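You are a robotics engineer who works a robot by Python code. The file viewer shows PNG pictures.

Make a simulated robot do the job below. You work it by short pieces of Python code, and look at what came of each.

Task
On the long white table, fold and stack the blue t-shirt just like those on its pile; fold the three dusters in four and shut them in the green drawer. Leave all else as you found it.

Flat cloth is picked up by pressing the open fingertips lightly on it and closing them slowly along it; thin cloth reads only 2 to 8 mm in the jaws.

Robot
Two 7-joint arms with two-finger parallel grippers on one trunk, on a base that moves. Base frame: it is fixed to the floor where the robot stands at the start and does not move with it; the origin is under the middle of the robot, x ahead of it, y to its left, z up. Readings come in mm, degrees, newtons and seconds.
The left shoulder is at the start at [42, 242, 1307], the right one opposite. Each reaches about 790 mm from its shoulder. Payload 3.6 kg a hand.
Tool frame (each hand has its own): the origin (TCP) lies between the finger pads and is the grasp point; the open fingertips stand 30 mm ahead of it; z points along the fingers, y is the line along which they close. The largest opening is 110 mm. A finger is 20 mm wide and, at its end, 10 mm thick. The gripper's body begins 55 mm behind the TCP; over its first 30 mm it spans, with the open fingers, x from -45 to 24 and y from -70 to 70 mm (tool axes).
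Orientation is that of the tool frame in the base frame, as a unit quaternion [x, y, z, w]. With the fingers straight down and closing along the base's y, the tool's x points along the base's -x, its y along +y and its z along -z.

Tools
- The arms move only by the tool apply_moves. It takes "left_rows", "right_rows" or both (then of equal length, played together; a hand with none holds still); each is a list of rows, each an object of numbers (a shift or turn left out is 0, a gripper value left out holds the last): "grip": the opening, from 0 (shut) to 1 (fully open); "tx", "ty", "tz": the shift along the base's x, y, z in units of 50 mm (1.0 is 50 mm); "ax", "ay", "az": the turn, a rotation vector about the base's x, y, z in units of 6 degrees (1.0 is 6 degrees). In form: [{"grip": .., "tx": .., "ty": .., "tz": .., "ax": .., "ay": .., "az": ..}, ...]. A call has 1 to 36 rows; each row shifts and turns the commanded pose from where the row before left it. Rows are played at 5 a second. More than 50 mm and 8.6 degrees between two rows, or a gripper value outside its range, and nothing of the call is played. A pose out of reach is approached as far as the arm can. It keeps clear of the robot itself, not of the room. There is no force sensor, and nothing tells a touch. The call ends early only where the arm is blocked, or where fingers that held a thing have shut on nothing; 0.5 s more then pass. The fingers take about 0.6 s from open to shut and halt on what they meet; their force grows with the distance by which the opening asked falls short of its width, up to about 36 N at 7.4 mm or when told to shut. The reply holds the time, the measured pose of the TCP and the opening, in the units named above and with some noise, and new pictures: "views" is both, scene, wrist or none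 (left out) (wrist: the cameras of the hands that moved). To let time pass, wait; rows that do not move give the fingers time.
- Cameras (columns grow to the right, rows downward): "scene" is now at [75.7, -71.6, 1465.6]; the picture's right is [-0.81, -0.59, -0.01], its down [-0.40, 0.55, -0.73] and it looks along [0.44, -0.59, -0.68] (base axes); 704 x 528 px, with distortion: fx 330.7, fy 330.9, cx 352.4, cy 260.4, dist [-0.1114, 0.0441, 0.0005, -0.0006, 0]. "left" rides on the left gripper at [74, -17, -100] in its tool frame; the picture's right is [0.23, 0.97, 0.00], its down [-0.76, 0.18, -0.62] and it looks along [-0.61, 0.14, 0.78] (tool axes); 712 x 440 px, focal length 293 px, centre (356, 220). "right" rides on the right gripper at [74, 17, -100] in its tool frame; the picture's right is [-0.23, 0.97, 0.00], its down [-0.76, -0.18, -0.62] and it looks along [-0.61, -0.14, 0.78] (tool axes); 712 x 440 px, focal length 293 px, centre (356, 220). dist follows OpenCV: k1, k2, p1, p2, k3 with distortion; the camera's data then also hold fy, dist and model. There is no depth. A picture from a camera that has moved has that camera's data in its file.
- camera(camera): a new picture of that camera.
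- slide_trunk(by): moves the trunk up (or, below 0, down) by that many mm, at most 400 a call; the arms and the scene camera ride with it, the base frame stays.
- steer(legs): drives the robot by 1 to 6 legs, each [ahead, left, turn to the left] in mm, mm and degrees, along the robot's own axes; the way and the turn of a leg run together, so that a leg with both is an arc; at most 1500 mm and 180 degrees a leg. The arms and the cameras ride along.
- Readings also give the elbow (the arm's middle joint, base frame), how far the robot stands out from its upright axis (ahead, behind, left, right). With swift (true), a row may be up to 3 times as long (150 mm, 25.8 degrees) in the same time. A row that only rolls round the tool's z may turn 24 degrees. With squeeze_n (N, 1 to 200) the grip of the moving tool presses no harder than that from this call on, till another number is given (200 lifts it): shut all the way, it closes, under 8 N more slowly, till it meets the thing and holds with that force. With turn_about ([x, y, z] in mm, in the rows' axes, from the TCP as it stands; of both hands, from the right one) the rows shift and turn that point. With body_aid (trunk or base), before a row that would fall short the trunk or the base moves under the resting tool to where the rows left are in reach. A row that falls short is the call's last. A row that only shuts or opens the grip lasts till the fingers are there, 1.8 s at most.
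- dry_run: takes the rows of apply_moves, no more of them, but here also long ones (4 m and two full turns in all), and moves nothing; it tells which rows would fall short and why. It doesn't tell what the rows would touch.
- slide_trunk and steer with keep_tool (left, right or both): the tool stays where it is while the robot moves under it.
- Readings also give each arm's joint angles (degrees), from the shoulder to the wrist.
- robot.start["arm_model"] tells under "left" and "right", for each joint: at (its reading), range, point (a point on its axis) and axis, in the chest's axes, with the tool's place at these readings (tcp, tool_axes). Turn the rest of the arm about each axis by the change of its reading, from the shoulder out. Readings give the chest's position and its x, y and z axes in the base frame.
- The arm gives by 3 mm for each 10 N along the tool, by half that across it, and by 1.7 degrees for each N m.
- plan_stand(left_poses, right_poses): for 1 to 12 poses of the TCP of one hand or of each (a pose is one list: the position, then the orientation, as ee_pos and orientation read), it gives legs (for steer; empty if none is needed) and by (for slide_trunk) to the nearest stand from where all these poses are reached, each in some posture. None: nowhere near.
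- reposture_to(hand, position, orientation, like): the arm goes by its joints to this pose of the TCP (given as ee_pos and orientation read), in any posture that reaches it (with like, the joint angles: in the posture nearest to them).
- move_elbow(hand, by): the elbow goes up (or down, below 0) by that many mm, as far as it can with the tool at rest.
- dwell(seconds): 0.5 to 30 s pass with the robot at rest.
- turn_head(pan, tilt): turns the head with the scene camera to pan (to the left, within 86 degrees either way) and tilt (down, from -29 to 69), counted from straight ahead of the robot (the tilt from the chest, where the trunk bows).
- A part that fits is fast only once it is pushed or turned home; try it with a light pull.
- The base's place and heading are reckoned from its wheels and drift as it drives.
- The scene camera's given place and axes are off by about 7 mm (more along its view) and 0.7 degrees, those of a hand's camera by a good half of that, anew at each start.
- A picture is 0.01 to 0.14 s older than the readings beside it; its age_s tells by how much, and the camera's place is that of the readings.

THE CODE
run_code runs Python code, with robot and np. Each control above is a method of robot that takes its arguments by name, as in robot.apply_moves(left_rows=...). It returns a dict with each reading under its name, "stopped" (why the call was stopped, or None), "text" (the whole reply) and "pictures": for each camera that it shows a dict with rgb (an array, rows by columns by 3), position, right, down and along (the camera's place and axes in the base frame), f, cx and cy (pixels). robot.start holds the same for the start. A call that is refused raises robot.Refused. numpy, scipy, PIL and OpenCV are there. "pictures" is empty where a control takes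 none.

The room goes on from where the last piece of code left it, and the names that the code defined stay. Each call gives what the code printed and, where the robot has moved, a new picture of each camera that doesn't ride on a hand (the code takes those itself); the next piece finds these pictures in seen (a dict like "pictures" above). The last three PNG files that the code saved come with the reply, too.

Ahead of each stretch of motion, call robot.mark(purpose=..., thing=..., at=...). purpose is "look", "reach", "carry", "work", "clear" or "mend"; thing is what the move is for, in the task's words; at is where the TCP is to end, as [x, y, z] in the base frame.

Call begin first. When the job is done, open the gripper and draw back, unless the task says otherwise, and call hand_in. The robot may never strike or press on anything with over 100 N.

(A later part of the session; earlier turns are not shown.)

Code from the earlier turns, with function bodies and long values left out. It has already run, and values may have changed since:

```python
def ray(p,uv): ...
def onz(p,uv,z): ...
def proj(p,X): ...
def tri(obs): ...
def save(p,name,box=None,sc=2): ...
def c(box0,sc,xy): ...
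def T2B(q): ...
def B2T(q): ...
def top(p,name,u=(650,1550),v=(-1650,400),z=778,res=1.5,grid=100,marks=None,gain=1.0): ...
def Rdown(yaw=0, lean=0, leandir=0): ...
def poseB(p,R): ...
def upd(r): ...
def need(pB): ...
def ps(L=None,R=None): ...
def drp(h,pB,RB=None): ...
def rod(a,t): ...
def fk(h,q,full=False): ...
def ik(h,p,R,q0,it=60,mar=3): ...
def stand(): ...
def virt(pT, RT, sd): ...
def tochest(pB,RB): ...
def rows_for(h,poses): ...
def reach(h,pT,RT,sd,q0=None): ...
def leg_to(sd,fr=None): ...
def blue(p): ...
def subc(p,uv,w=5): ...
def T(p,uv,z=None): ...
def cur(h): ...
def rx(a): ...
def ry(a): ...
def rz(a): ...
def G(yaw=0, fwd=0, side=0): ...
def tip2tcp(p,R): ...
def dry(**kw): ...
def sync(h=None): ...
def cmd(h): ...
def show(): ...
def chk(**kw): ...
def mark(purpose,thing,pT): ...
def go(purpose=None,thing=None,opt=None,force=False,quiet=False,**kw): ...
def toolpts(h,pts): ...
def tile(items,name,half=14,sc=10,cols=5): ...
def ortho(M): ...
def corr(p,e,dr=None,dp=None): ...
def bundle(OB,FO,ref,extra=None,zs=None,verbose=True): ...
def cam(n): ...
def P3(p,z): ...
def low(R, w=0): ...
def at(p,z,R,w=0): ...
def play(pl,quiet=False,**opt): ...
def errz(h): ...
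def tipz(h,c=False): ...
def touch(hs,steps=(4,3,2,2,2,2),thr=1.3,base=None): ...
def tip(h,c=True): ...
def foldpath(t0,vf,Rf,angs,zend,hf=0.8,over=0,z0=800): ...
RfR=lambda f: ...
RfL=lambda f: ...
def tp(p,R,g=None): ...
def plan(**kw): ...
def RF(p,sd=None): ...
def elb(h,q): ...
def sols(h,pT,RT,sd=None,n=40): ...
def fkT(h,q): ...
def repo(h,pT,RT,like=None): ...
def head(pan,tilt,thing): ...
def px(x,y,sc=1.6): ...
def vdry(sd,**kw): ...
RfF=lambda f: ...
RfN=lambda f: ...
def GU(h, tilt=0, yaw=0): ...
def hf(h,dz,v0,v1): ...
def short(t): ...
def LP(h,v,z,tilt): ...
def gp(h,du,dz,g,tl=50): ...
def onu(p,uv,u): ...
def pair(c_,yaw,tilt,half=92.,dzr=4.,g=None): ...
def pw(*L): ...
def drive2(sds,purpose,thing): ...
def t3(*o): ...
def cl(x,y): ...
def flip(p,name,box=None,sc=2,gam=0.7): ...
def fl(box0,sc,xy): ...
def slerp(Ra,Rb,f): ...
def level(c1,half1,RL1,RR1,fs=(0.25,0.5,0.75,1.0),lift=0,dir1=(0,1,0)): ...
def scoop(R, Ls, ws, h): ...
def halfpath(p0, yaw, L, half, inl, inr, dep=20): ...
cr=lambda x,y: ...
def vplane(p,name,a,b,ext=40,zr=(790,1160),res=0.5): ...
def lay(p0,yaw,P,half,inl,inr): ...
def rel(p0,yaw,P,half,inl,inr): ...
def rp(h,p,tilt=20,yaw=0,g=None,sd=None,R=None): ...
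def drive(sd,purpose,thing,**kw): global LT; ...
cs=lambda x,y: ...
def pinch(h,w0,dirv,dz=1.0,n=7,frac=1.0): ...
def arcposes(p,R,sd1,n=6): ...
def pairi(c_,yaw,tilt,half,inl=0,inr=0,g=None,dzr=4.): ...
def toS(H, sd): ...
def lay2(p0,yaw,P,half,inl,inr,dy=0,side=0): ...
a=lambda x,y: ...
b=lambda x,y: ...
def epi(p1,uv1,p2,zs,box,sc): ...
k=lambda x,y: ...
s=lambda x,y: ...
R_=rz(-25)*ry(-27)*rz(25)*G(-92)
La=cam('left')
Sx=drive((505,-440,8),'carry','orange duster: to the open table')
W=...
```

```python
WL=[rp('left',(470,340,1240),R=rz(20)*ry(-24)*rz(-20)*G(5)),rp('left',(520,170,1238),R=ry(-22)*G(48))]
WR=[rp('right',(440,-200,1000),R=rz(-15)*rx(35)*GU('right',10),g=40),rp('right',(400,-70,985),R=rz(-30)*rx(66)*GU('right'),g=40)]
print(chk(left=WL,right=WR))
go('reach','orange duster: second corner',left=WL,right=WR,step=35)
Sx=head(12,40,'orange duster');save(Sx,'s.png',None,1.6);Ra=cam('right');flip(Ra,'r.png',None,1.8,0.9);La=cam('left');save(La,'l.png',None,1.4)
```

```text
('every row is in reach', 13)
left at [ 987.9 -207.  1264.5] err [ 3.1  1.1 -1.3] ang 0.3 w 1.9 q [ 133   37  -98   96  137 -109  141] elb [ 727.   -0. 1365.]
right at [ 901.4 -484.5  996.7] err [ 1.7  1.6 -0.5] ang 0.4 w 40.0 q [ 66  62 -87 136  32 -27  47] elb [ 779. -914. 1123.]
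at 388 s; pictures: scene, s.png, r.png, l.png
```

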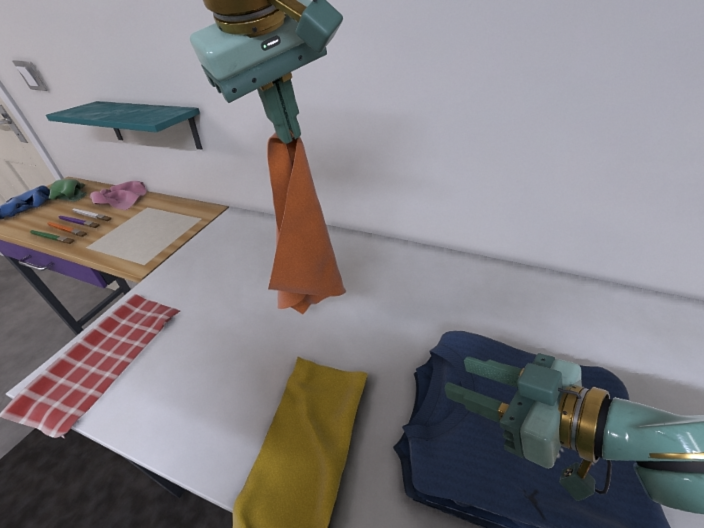

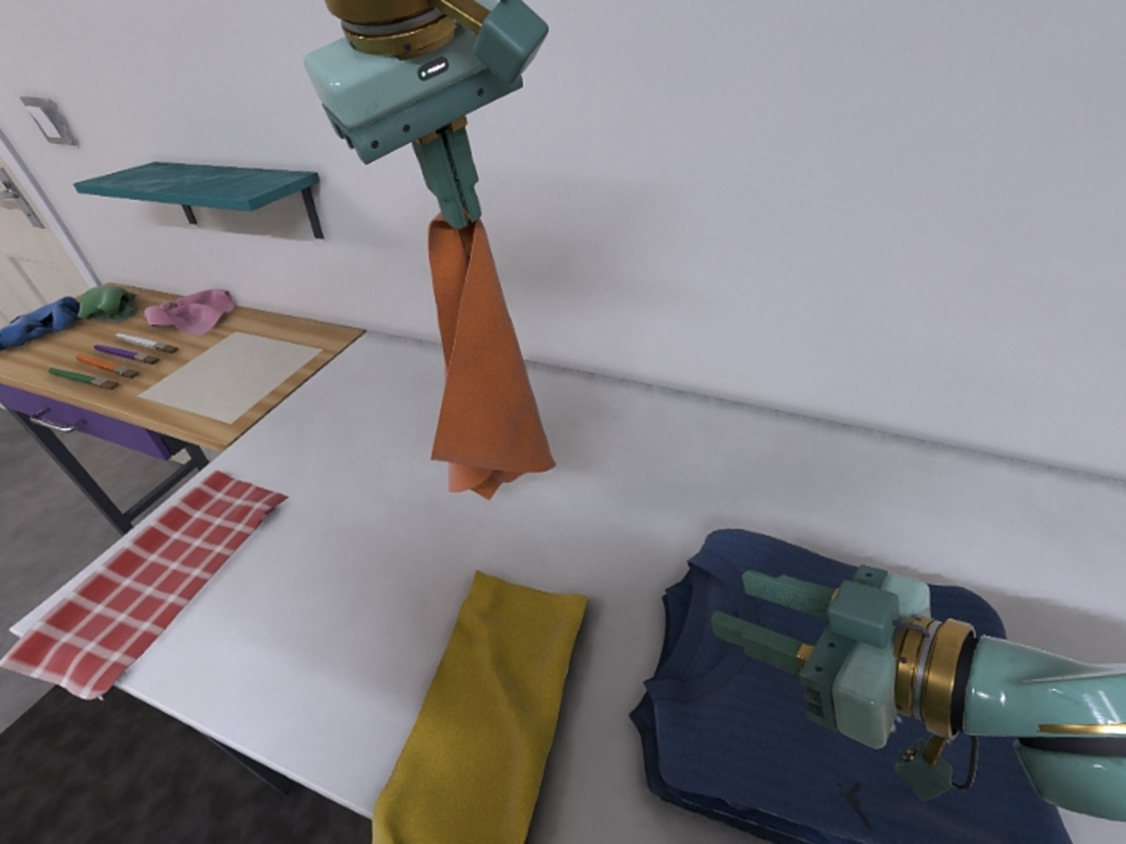

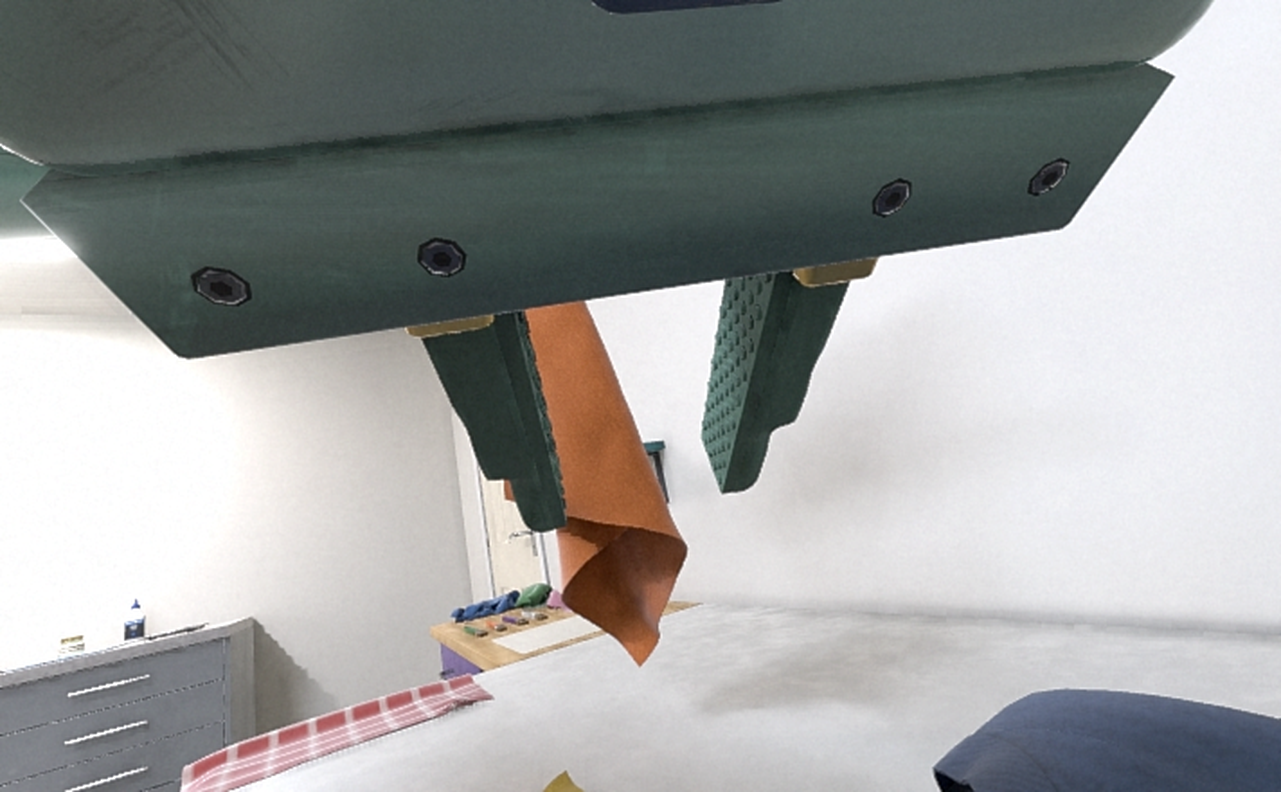

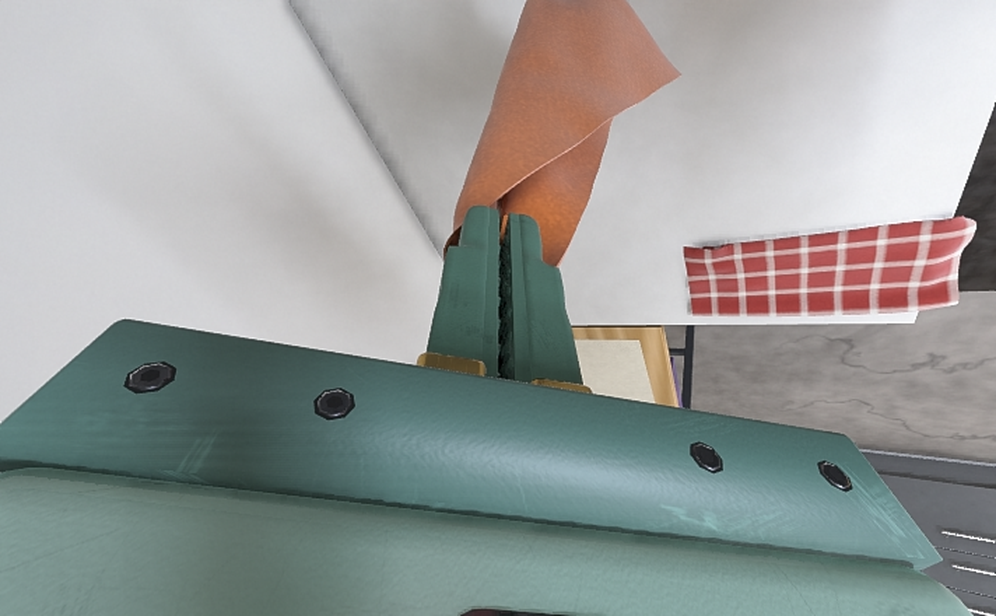

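```python
save(Sx,'s.png',(250,120,370,330),5.5);flip(Ra,'r.png',(260,160,400,380),5,0.9)
s=lambda x,y:c((0,0),1.6,(x,y));l=lambda x,y:c((0,0),1.4,(x,y));r=lambda x,y:fl((0,0),1.8,(x,y))
print('O4',t3((Sx,s(432,459)),(La,l(682,73)),(Ra,r(505,500))))
print('fold bottom',t3((Sx,s(555,464)),(Ra,r(686,545))))
print('lowest',t3((Sx,s(490,499)),(Ra,r(641,665))))
for uv in[(570,517),(610,524),(650,529)]: print(uv,[(z,T(Ra,r(*uv),z).round().tolist(),(proj(Sx,T2B(T(Ra,r(*uv),z)))[0]*1.6).round().tolist()) for z in(950,955,960,965)])
for uv in[(612,118),(550,165)]: print(uv,[(z,T(La,l(*uv),z).round().tolist(),(proj(Sx,T2B(T(La,l(*uv),z)))[0]*1.6).round().tolist()) for z in(1020,1060,1100,1140,1180)])
print(tip('left'))
```

```text
O4 (array([ 951., -165., 1013.]), [1.7, 3.8, 3.1])
fold bottom (array([1046., -255.,  951.]), [1.6, 1.6])
lowest (array([1037., -167.,  865.]), [0.6, 0.6])
(570, 517) [(950, [632.0, -1153.0, 950.0], [-16000.0, -16000.0]), (955, [678.0, -1029.0, 955.0], [-16000.0, -16000.0]), (960, [724.0, -906.0, 960.0], [-16000.0, -16000.0]), (965, [770.0, -783.0, 965.0], [-16000.0, -16000.0])]
(610, 524) [(950, [-29.0, -2511.0, 950.0], [-16000.0, -16000.0]), (955, [162.0, -2091.0, 955.0], [-16000.0, -16000.0]), (960, [352.0, -1670.0, 960.0], [-16000.0, -16000.0]), (965, [543.0, -1249.0, 965.0], [-16000.0, -16000.0])]
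(650, 529) [(950, [1676.0, 956.0, 950.0], [227.0, 201.0]), (955, [1493.0, 617.0, 955.0], [268.0, 235.0]), (960, [1311.0, 279.0, 960.0], [331.0, 288.0]), (965, [1128.0, -60.0, 965.0], [439.0, 378.0])]
(612, 118) [(1020, [1004.0, -152.0, 1020.0], [447.0, 418.0]), (1060, [995.0, -167.0, 1060.0], [450.0, 396.0]), (1100, [985.0, -183.0, 1100.0], [453.0, 370.0]), (1140, [976.0, -199.0, 1140.0], [457.0, 341.0]), (1180, [967.0, -214.0, 1180.0], [462.0, 306.0])]
(550, 165) [(1020, [1063.0, -125.0, 1020.0], [452.0, 382.0]), (1060, [1046.0, -144.0, 1060.0], [455.0, 363.0]), (1100, [1030.0, -163.0, 1100.0], [457.0, 342.0]), (1140, [1013.0, -182.0, 1140.0], [461.0, 317.0]), (1180, [996.0, -201.0, 1180.0], [465.0, 287.0])]
[ 995.9 -206.5 1238. ]
at 388 s; pictures: s.png, r.png
```

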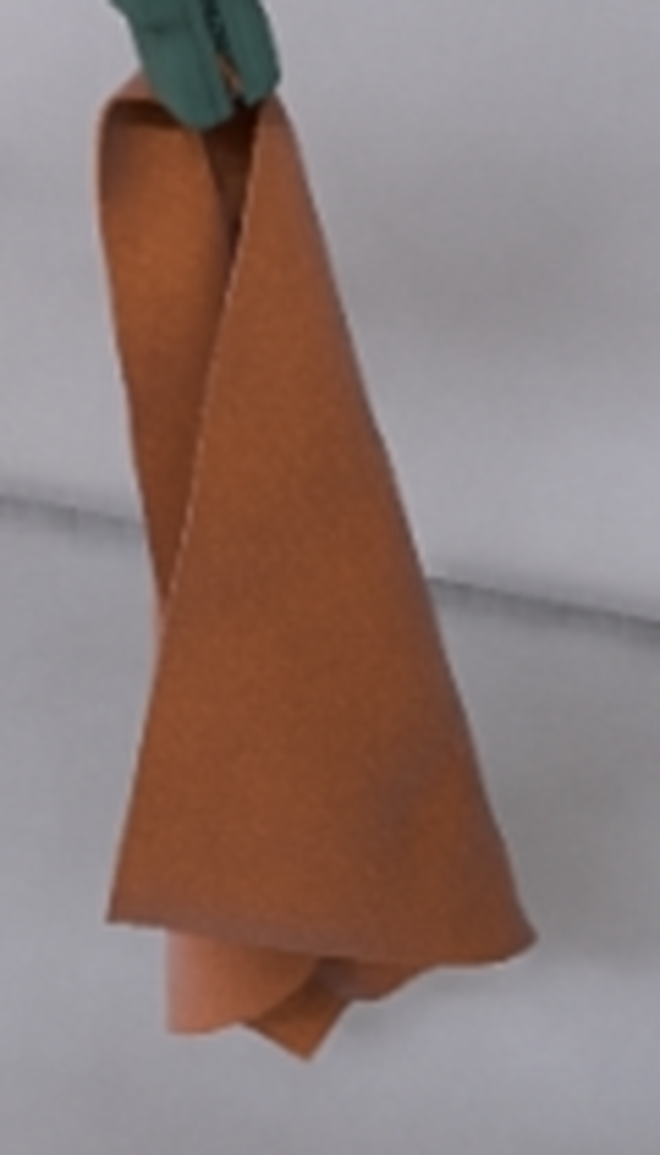

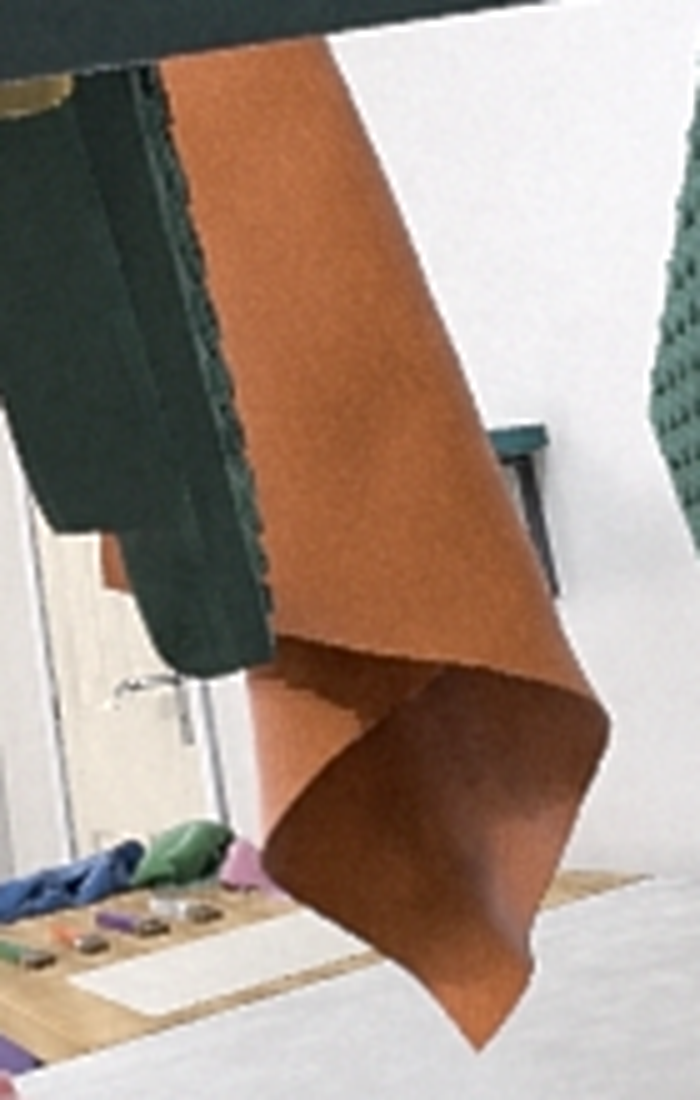

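```python
s_=stand();tl0=tip('left');Rl0=cmd('left')[1]
dO=np.array([951,-165,1013.])-tl0
def cand(pos,dyaw,down,yerr=0):
    Rl=rz(s_[2])*ry(-22)*G(48+dyaw);tl=RF(np.array(pos,float),s_)
    O=tl+rz(dyaw).apply(dO);a=-43+dyaw+yerr
    Rr=rz(a-90)*rx(90-down)*GU('right');d=Rr.apply([0,0,1]);up=-Rr.apply([1,0,0])
    g=O+22*d+14*up
    mid=rz(s_[2]-75)*rx(62)*GU('right')
    WR=[tp(RF(np.array([440,-70,1010.]),s_),mid),tp(g-70*d+rz(a-90).apply([50,0,0]),rz(20)*Rr),tp(g-60*d,Rr),tp(g,Rr)]
    WL=[tp((tl0+tl)/2,Rl0),tp(tl,Rl),tp(tl,Rl),tp(tl,Rl)]
    return dict(left=WL,right=WR)
for pos,dy,dn,ye in[((560,-40,1230),5,30,10),((580,-20,1215),10,30,15),((600,0,1210),15,35,15),((600,40,1210),22,35,15)]:
    print(pos,dy,chk(**cand(pos,dy,dn,ye)))
```

```text
(560, -40, 1230) 5 ('right hand would fall short: row 5 (row 5: joint 4 at its end (1 is at the shoulder); short by 6.0 mm and 7.0 degrees; another posture of the arm reaches the last pose; with body_aid the robot looks for a place from which the rows are in reach)', 16)
(580, -20, 1215) 10 ('right hand would fall short: row 4, 5 (row 4: joint 4 at its end (1 is at the shoulder); short by 3.0 mm and 4.0 degrees; another posture of the arm reaches the last pose; with body_aid the robot looks for a place from which the rows are in reach)', 14)
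(600, 0, 1210) 15 ('right hand would fall short: row 4, 5 (row 4: joint 4 at its end (1 is at the shoulder); short by 3.0 mm and 4.0 degrees; another posture of the arm reaches the last pose; with body_aid the robot looks for a place from which the rows are in reach)', 14)
(600, 40, 1210) 22 ('right hand would fall short: row 4, 5 (row 4: joint 4 at its end (1 is at the shoulder); short by 3.0 mm and 4.0 degrees; another posture of the arm reaches the last pose; with body_aid the robot looks for a place from which the rows are in reach)', 15)
at 390 s; pictures: scene
```

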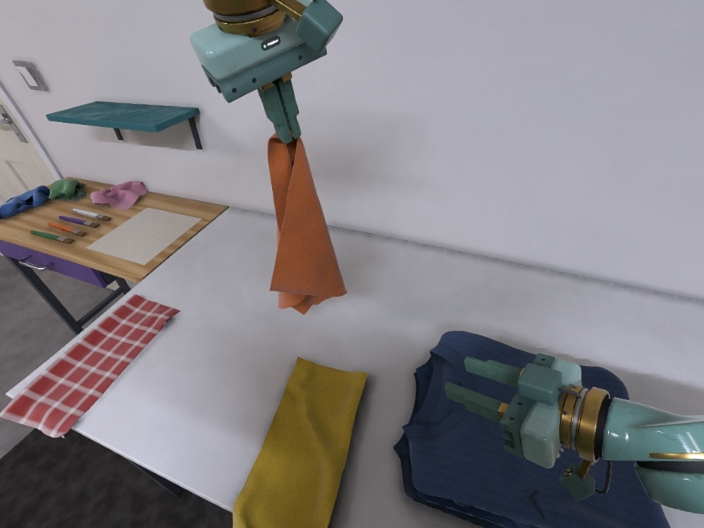

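```python
pos=(605,15,1215);dy=16
Rl=rz(s_[2])*ry(-23)*G(48+dy);tl=RF(np.array(pos,float),s_)
O=tl+rz(dy).apply(dO);a=-43+dy+12
Rr=rz(a-90)*rx(90-32)*GU('right');d=Rr.apply([0,0,1]);up=-Rr.apply([1,0,0]);g=O+22*d+14*up
WL=[tp(tl0+(tl-tl0)*f+[20*np.sin(np.pi*f),0,0],slerp(Rl0,Rl,f)) for f in(0.55,0.9,1)]
WR=[tp(RF(np.array([455,-70,1005.]),s_),rz(s_[2]-52)*rx(60)*GU('right')),tp(RF(np.array([490,-5,1035.]),s_),rz(s_[2]-85)*rx(56)*GU('right')),tp(g-85*d,Rr)]
print(O,chk(left=WL+WL[-1:],right=WR+[tp(g,Rr)]))
go('reach','orange duster: second corner',left=WL,right=WR,step=35)
robot.dwell(seconds=1.0)
Sx=cam('scene');save(Sx,'s.png',(250,90,560,400),3.5);Ra=cam('right');flip(Ra,'r.png',None,1.8,0.9);La=cam('left');save(La,'l.png',None,1.4)
```

```text
[1046.8 -320.9  990. ] ('every row is in reach', 15)
left at [1093.  -349.  1241.1] err [ 3.1  1.1 -1.5] ang 0.3 w 1.9 q [ 126    5 -100   60  132 -102  150] elb [ 810. -157. 1358.]
right at [ 979.8 -301.2 1051.4] err [2.  1.3 0.2] ang 0.4 w 40.0 q [  56  -20  -64   84   43 -156  139] elb [ 804. -515. 1035.]
at 397 s; pictures: scene, s.png, r.png, l.png
```

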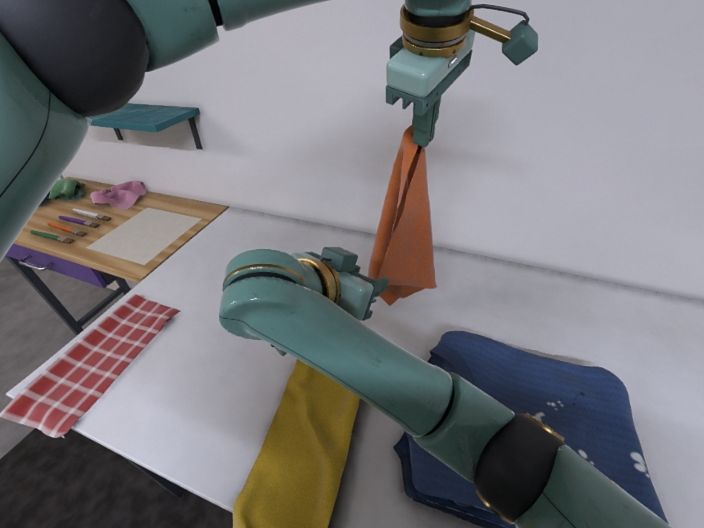

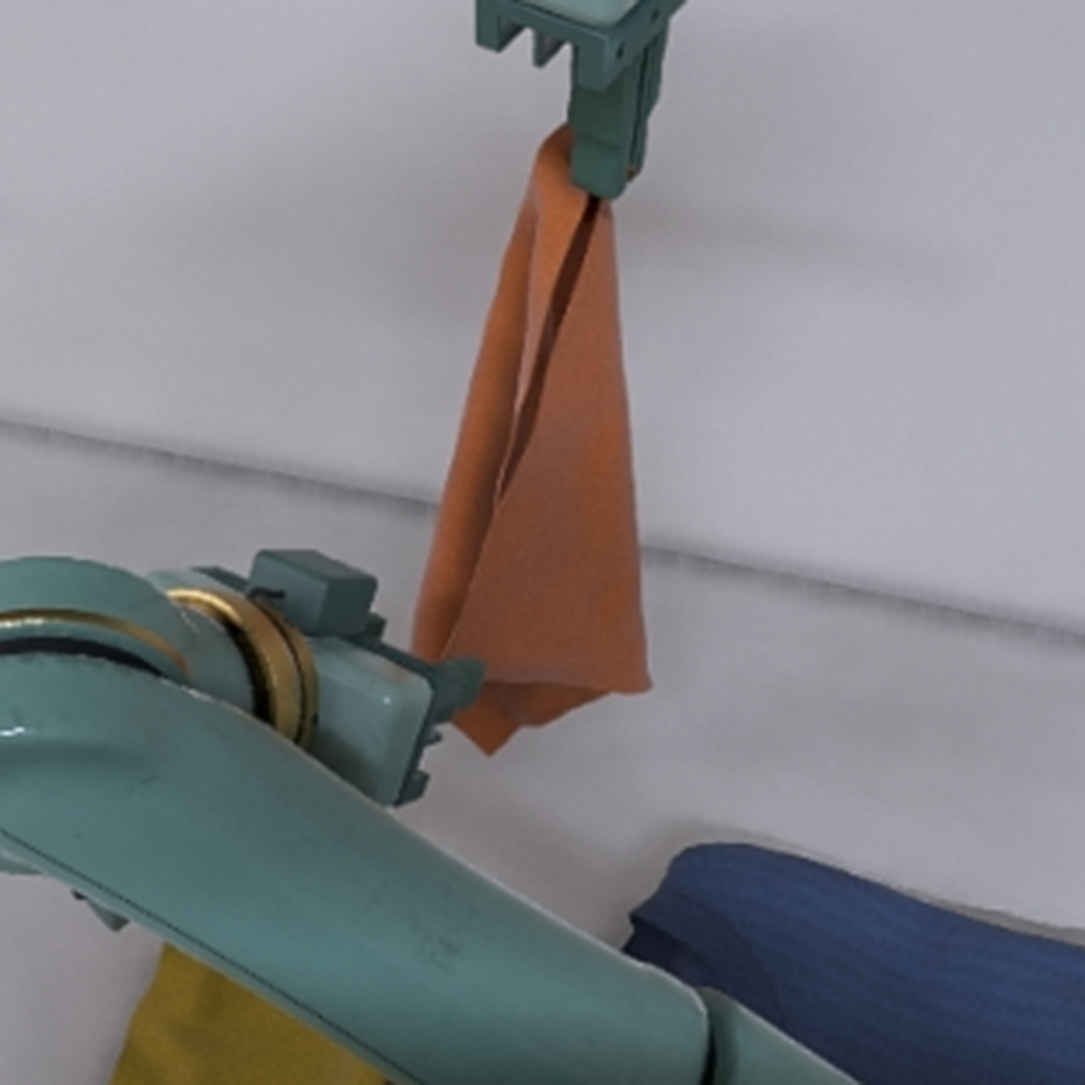

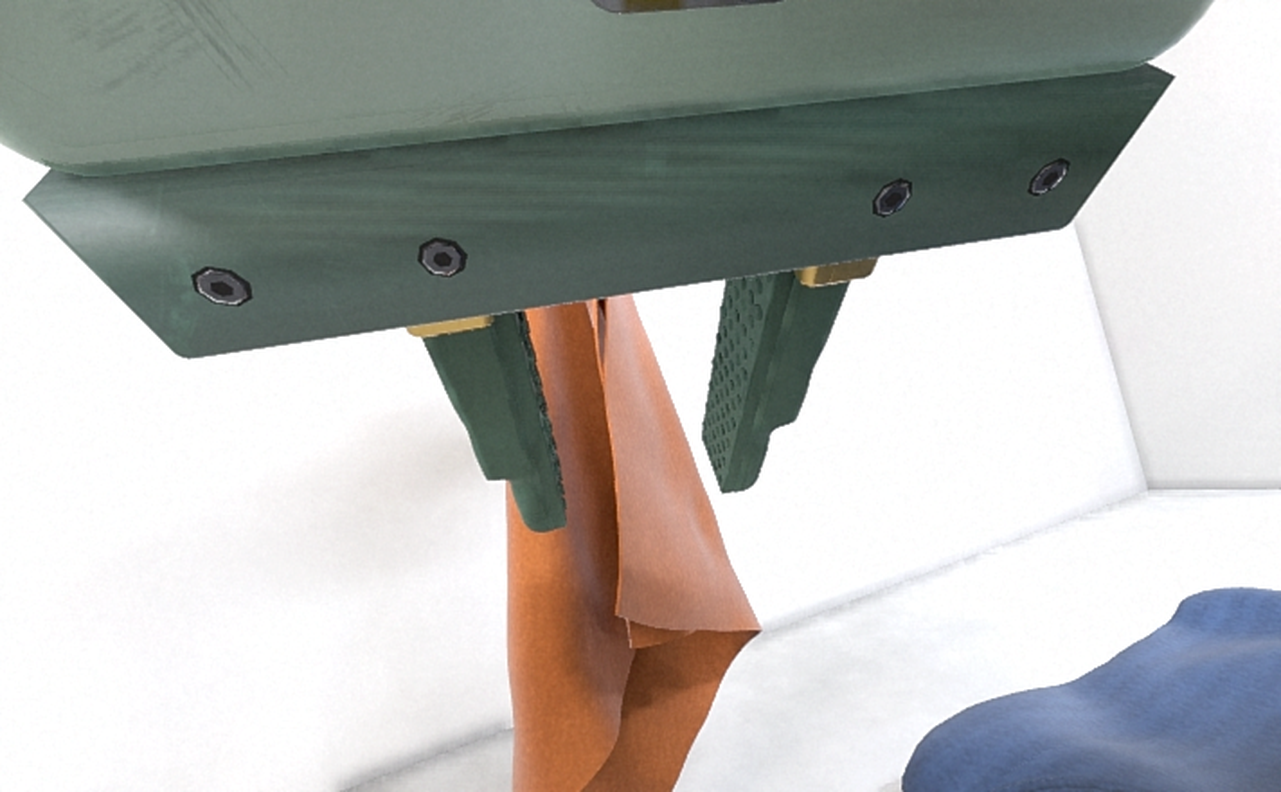

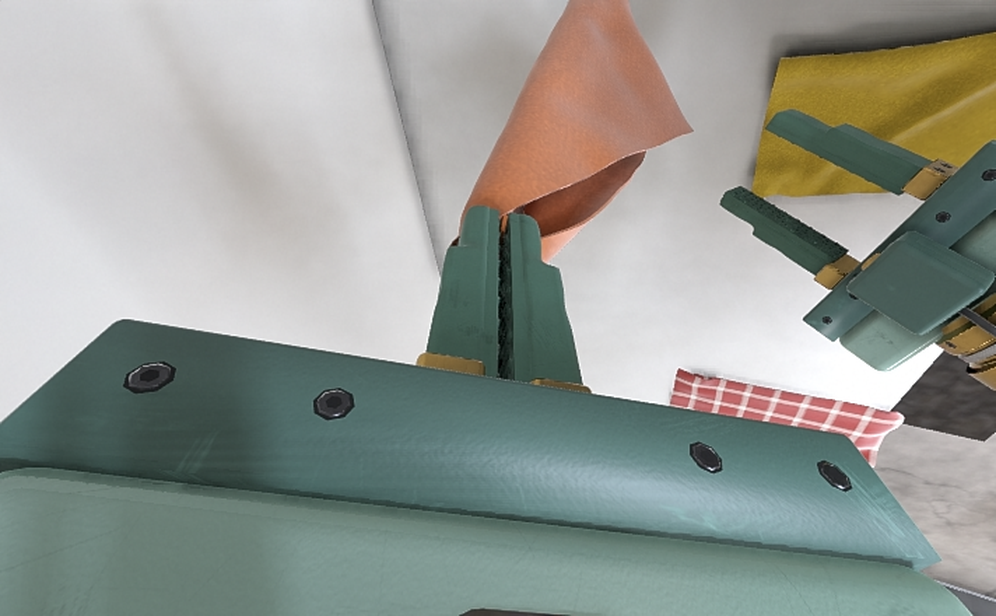

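```python
flip(Ra,'r.png',(300,260,440,390),8,1.0);save(La,'l.png',(340,0,520,200),5.5)
l=lambda x,y:c((0,0),1.4,(x,y));r=lambda x,y:fl((0,0),1.8,(x,y))
for nm,o in dict(O4=[(La,l(693,131)),(Ra,r(616,615))],O2=[(La,l(646,152)),(Ra,r(632,648))]).items():
    X,e=t3(*o);print(nm,X,e,'tool rel tip',np.round(Rr.inv().apply(X-tip('right',False))))
for uv in[(660,142),(620,158),(570,183)]:
    print(uv,[(z,np.round(Rr.inv().apply(T(La,l(*uv),z)-tip('right',False))).tolist(),np.round((np.array([711,439])-proj(Ra,T2B(T(La,l(*uv),z)))[0]+.5)*1.8).tolist()) for z in(1010,1040,1080,1120)])
for uv in[(670,90),(648,50)]:
    print(uv,[(z,np.round(Rr.inv().apply(T(La,l(*uv),z)-tip('right',False))).tolist(),np.round((np.array([711,439])-proj(Ra,T2B(T(La,l(*uv),z)))[0]+.5)*1.8).tolist()) for z in(960,975,990)])
```

```text
O4 [1048. -307.  989.] [0.5, 0.5] tool rel tip [17. 12. 60.]
O2 [1073. -301.  976.] [16.5, 16.5] tool rel tip [16. 24. 86.]
(660, 142) [(1010, [-11.0, 18.0, 66.0], [589.0, 548.0]), (1040, [-37.0, 7.0, 51.0], [603.0, 465.0]), (1080, [-72.0, -8.0, 31.0], [621.0, 361.0]), (1120, [-107.0, -24.0, 11.0], [638.0, 265.0])]
(620, 158) [(1010, [-23.0, 38.0, 85.0], [541.0, 550.0]), (1040, [-48.0, 24.0, 68.0], [560.0, 473.0]), (1080, [-81.0, 7.0, 46.0], [583.0, 375.0]), (1120, [-114.0, -11.0, 24.0], [606.0, 281.0])]
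(570, 183) [(1010, [-39.0, 70.0, 111.0], [477.0, 554.0]), (1040, [-63.0, 54.0, 92.0], [500.0, 484.0]), (1080, [-94.0, 32.0, 66.0], [530.0, 392.0]), (1120, [-125.0, 10.0, 41.0], [561.0, 301.0])]
(670, 90) [(960, [28.0, -2.0, 98.0], [660.0, 662.0]), (975, [15.0, -6.0, 90.0], [663.0, 621.0]), (990, [2.0, -10.0, 82.0], [665.0, 580.0])]
(648, 50) [(960, [14.0, -22.0, 120.0], [696.0, 629.0]), (975, [2.0, -26.0, 111.0], [697.0, 594.0]), (990, [-11.0, -29.0, 103.0], [697.0, 559.0])]
at 397 s; pictures: r.png, l.png
```

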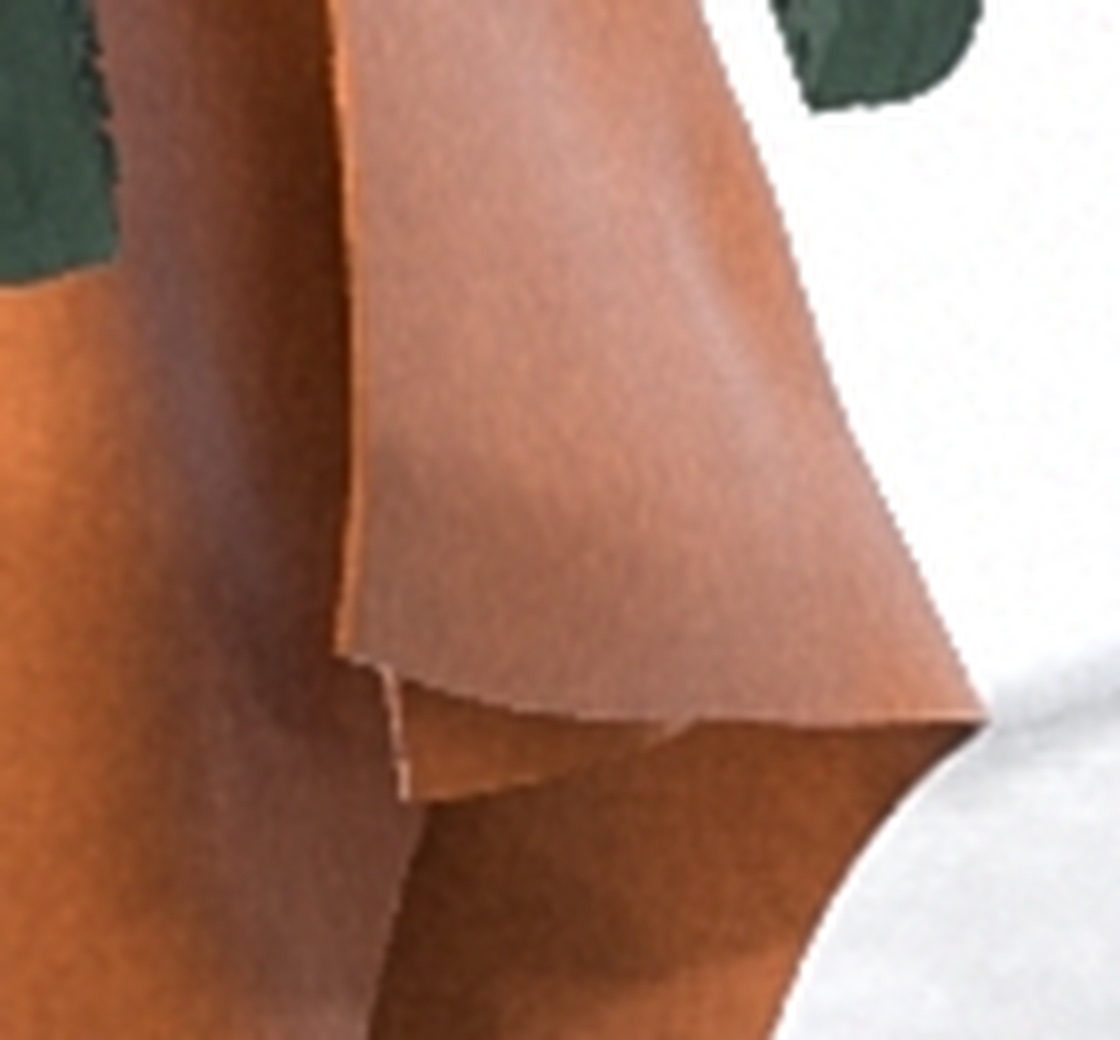

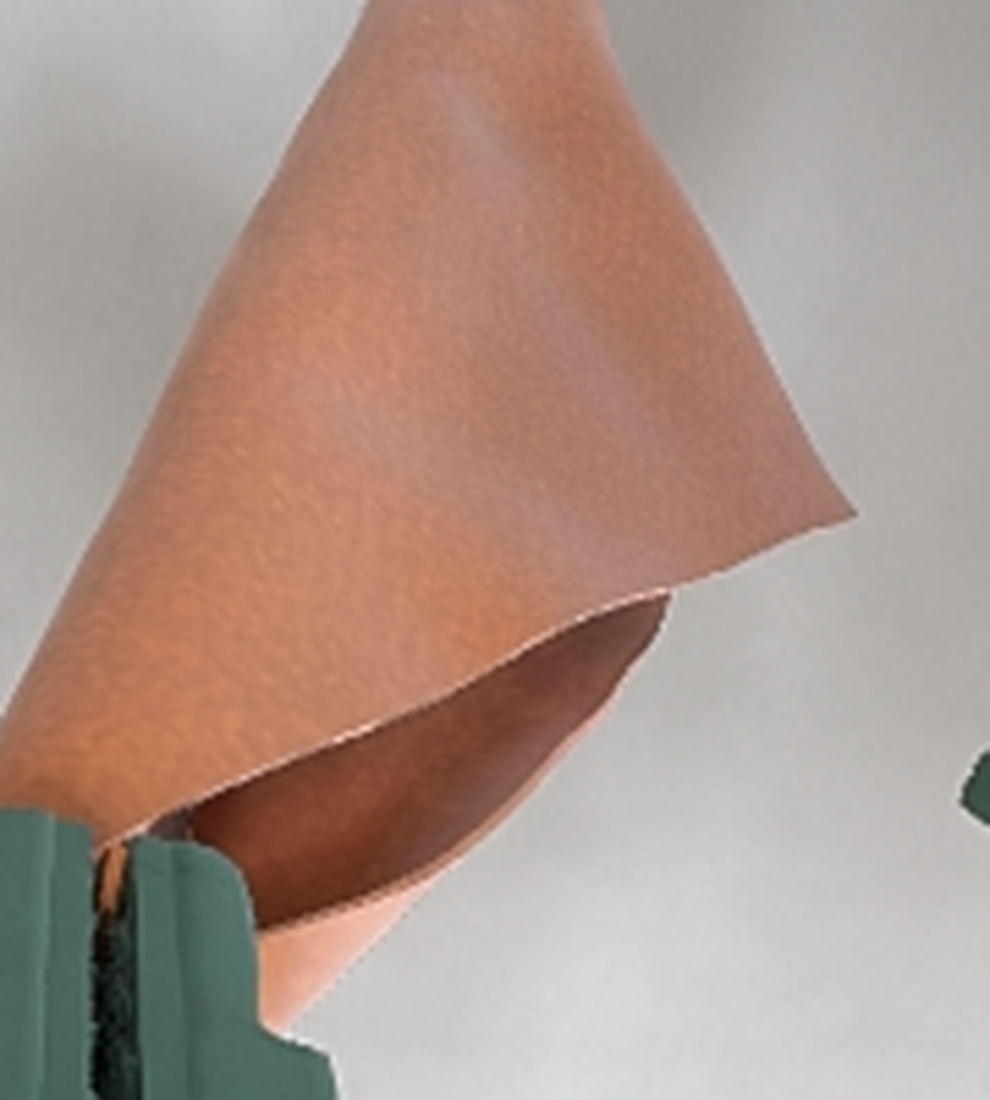

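```python
tg=tip('right',False)+Rr.apply([3,7,77]);er=tip('right',False)-tip('right');tg=tg-er
go('reach','orange duster: second corner',right=[tp(tg-25*d,Rr,30),tp(tg,Rr,30)],step=22,quiet=True)
La=cam('left');save(La,'l.png',(340,0,600,200),4.5);Ra=cam('right');flip(Ra,'r.png',(260,160,460,400),4.5,1.0);show()
```

```text
left at [1092.9 -349.1 1241.3] err [ 3.   1.  -1.3] ang 0.3 w 1.9 q [ 126    5 -100   60  132 -102  150] elb [ 810. -157. 1358.]
right at [1042.5 -310.6 1007.9] err [1.4 1.6 0.1] ang 0.3 w 31.0 q [  66  -13  -73   74   43 -133  134] elb [ 844. -542. 1064.]
at 399 s; pictures: scene, l.png, r.png
```

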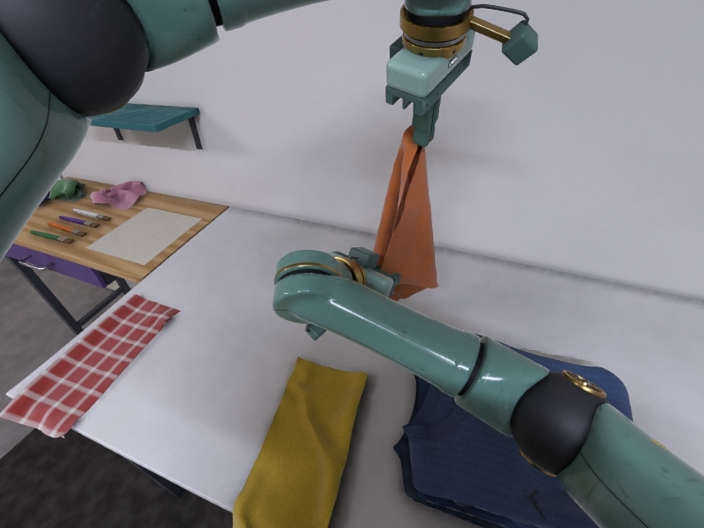

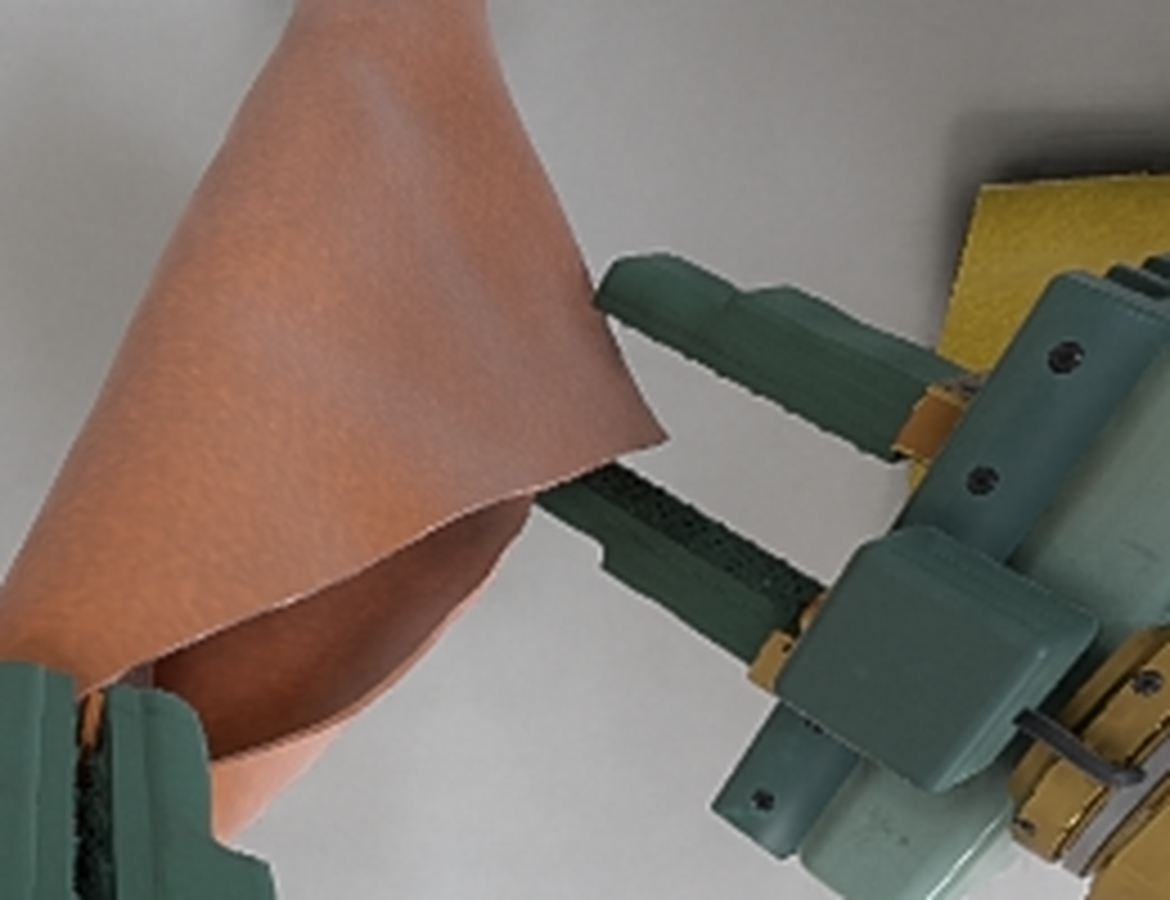

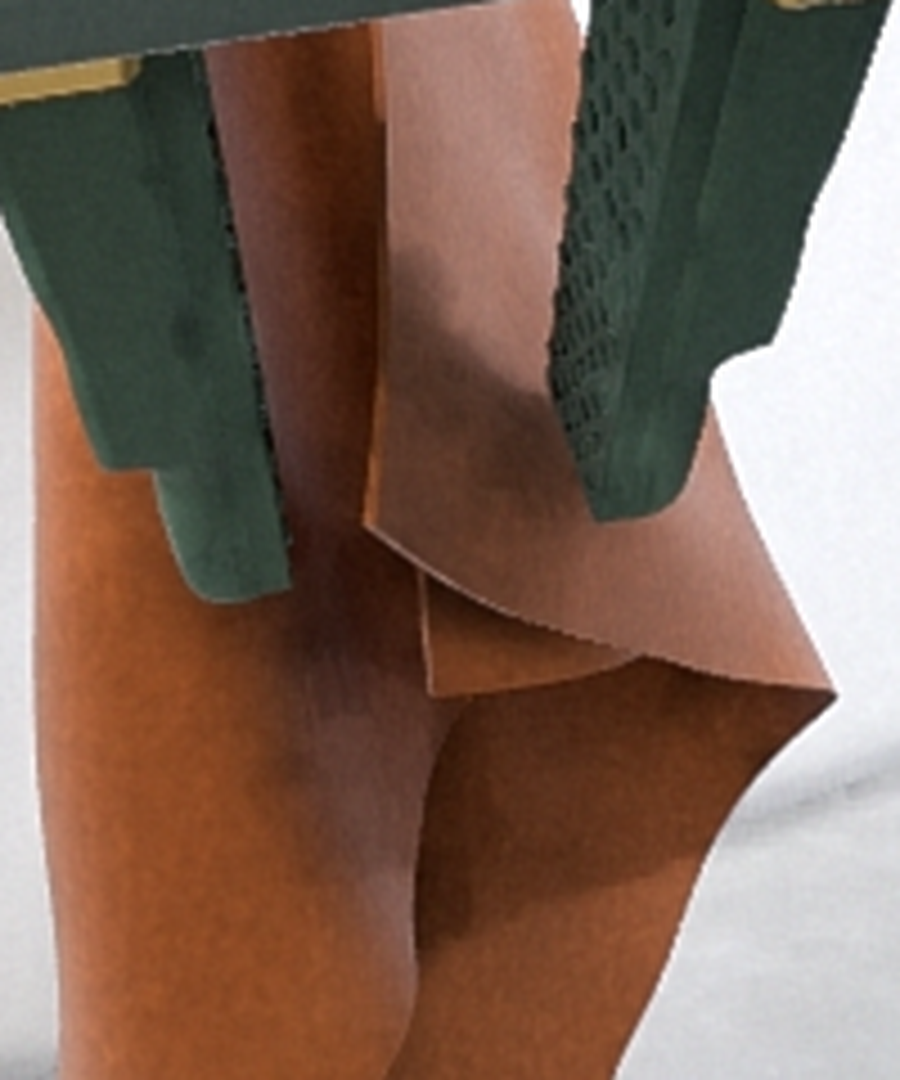

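```python
p,R=cmd('right')[:2]
go(right=[(p,R,0)],nmin=4)
WR=[tp((1005,-333,1035),rz(25-90)*rx(56)*GU('right')),tp((960,-345,1105),rz(65-90)*rx(42)*GU('right',5)),tp((968,-368,1164),rz(14)*ry(-16)*rx(8)*G(90))]
WL=[tp((1065,-238,1225),rz(8)*ry(-22)*G(35)),tp((1000,-145,1200),rz(8)*ry(-19)*G(5)),tp((912,-140,1160),rz(14)*ry(-14)*G(-25))]
print([np.linalg.norm((a[0]+30*a[1].apply([0,0,1]))-(b[0]+30*b[1].apply([0,0,1]))).round() for a,b in zip(WL,WR)],chk(left=WL,right=WR))
go('carry','orange duster: open it out between the hands',left=WL,right=WR,step=30)
Sx=cam('scene');save(Sx,'s.png',None,1.6);vplane(Sx,'t.png',tip('left'),tip('right'),ext=70,zr=(840,1220),res=0.45);La=cam('left');save(La,'l.png',None,1.4)
```

```text
left at [1092.9 -349.  1241.2] err [ 3.   1.1 -1.4] ang 0.3 w 1.9 q [ 126    5 -100   60  132 -102  150] elb [ 810. -157. 1358.]
right at [1043.3 -310.3 1008.2] err [2.1 1.8 0.4] ang 0.2 w 2.1 q [  66  -13  -73   73   42 -133  134] elb [ 844. -542. 1065.]
[np.float64(221.0), np.float64(225.0), np.float64(235.0)] ('every row is in reach', 19)
left at [ 907.6 -141.6 1188.1] err [ 2.6  0.1 -1. ] ang 0.4 w 1.9 q [ 121   56  -89  116  140 -120   83] elb [ 682.   70. 1293.]
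right at [ 962.1 -371.7 1192.3] err [ 1.   2.4 -0.3] ang 0.4 w 2.1 q [ 107   12  -72   94  129 -121   27] elb [ 906. -668. 1273.]
at 407 s; pictures: scene, s.png, t.png, l.png
```

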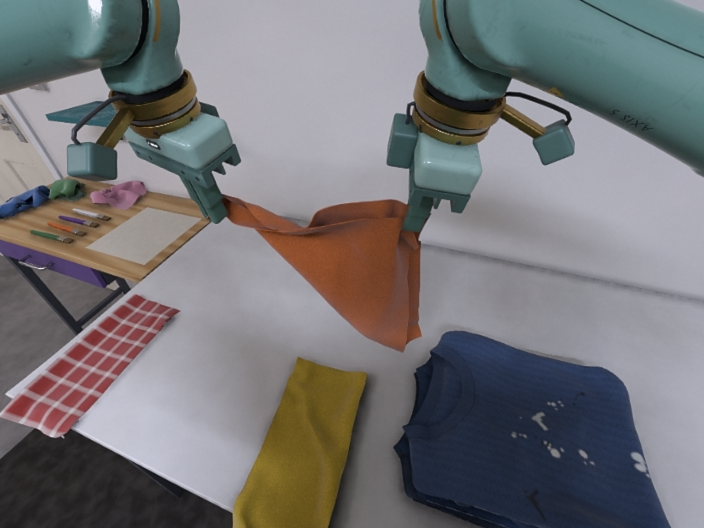

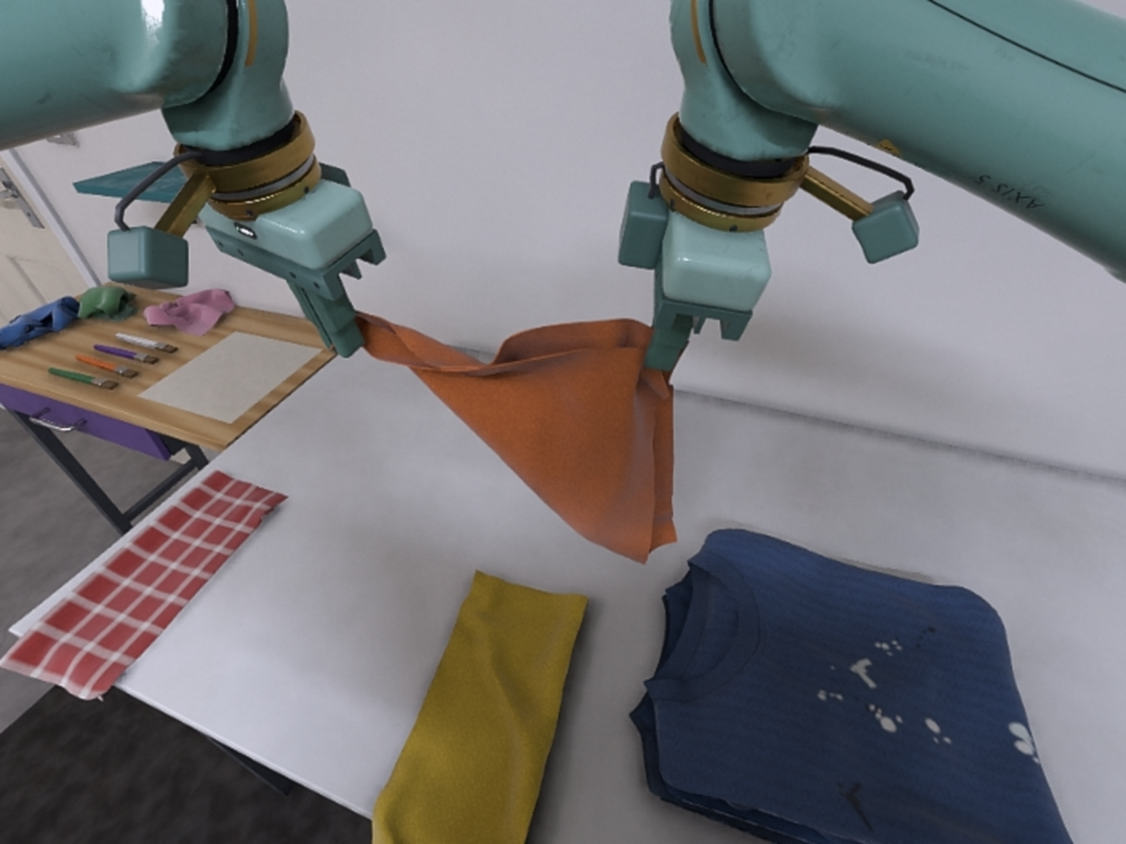

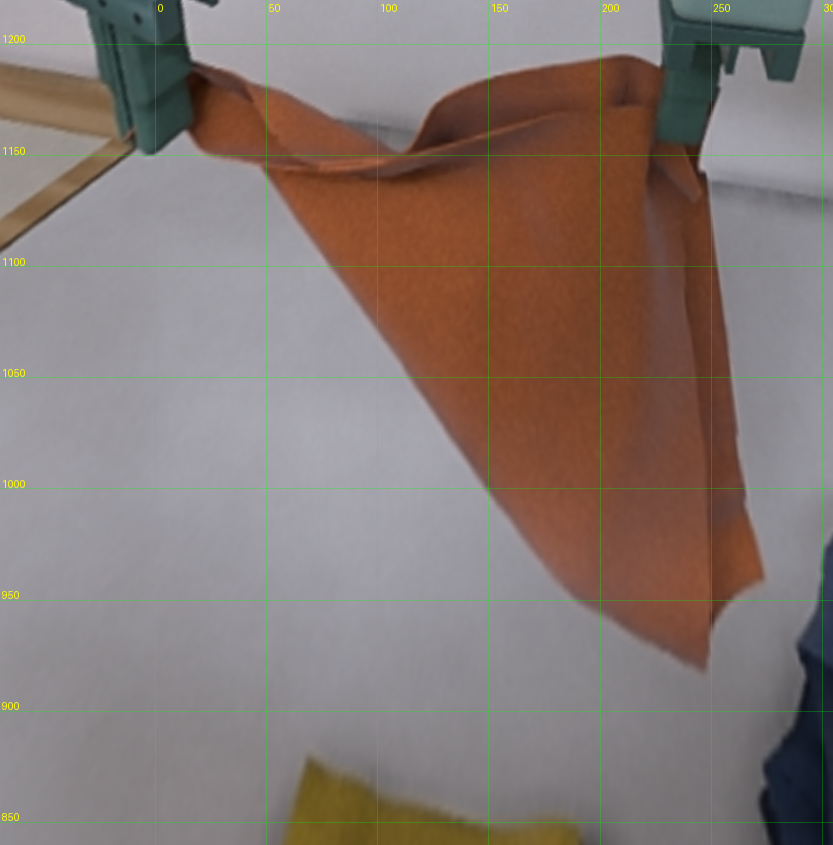

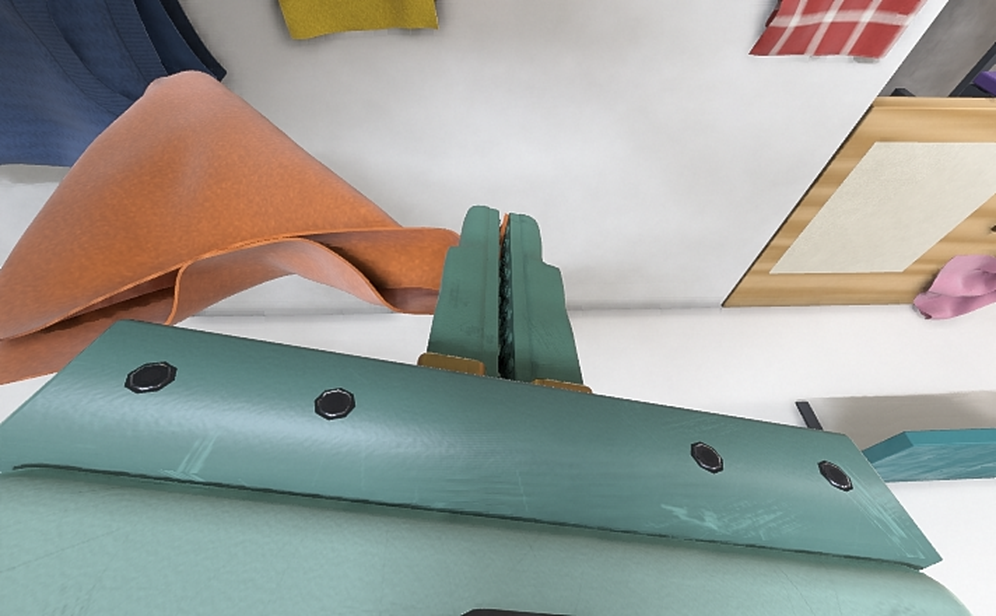

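```python
Ra=cam('right');save(Ra,'r.png',None,1.9);save(Sx,'s.png',(290,180,450,290),7)
```

```text
at 407 s; pictures: r.png, s.png
```

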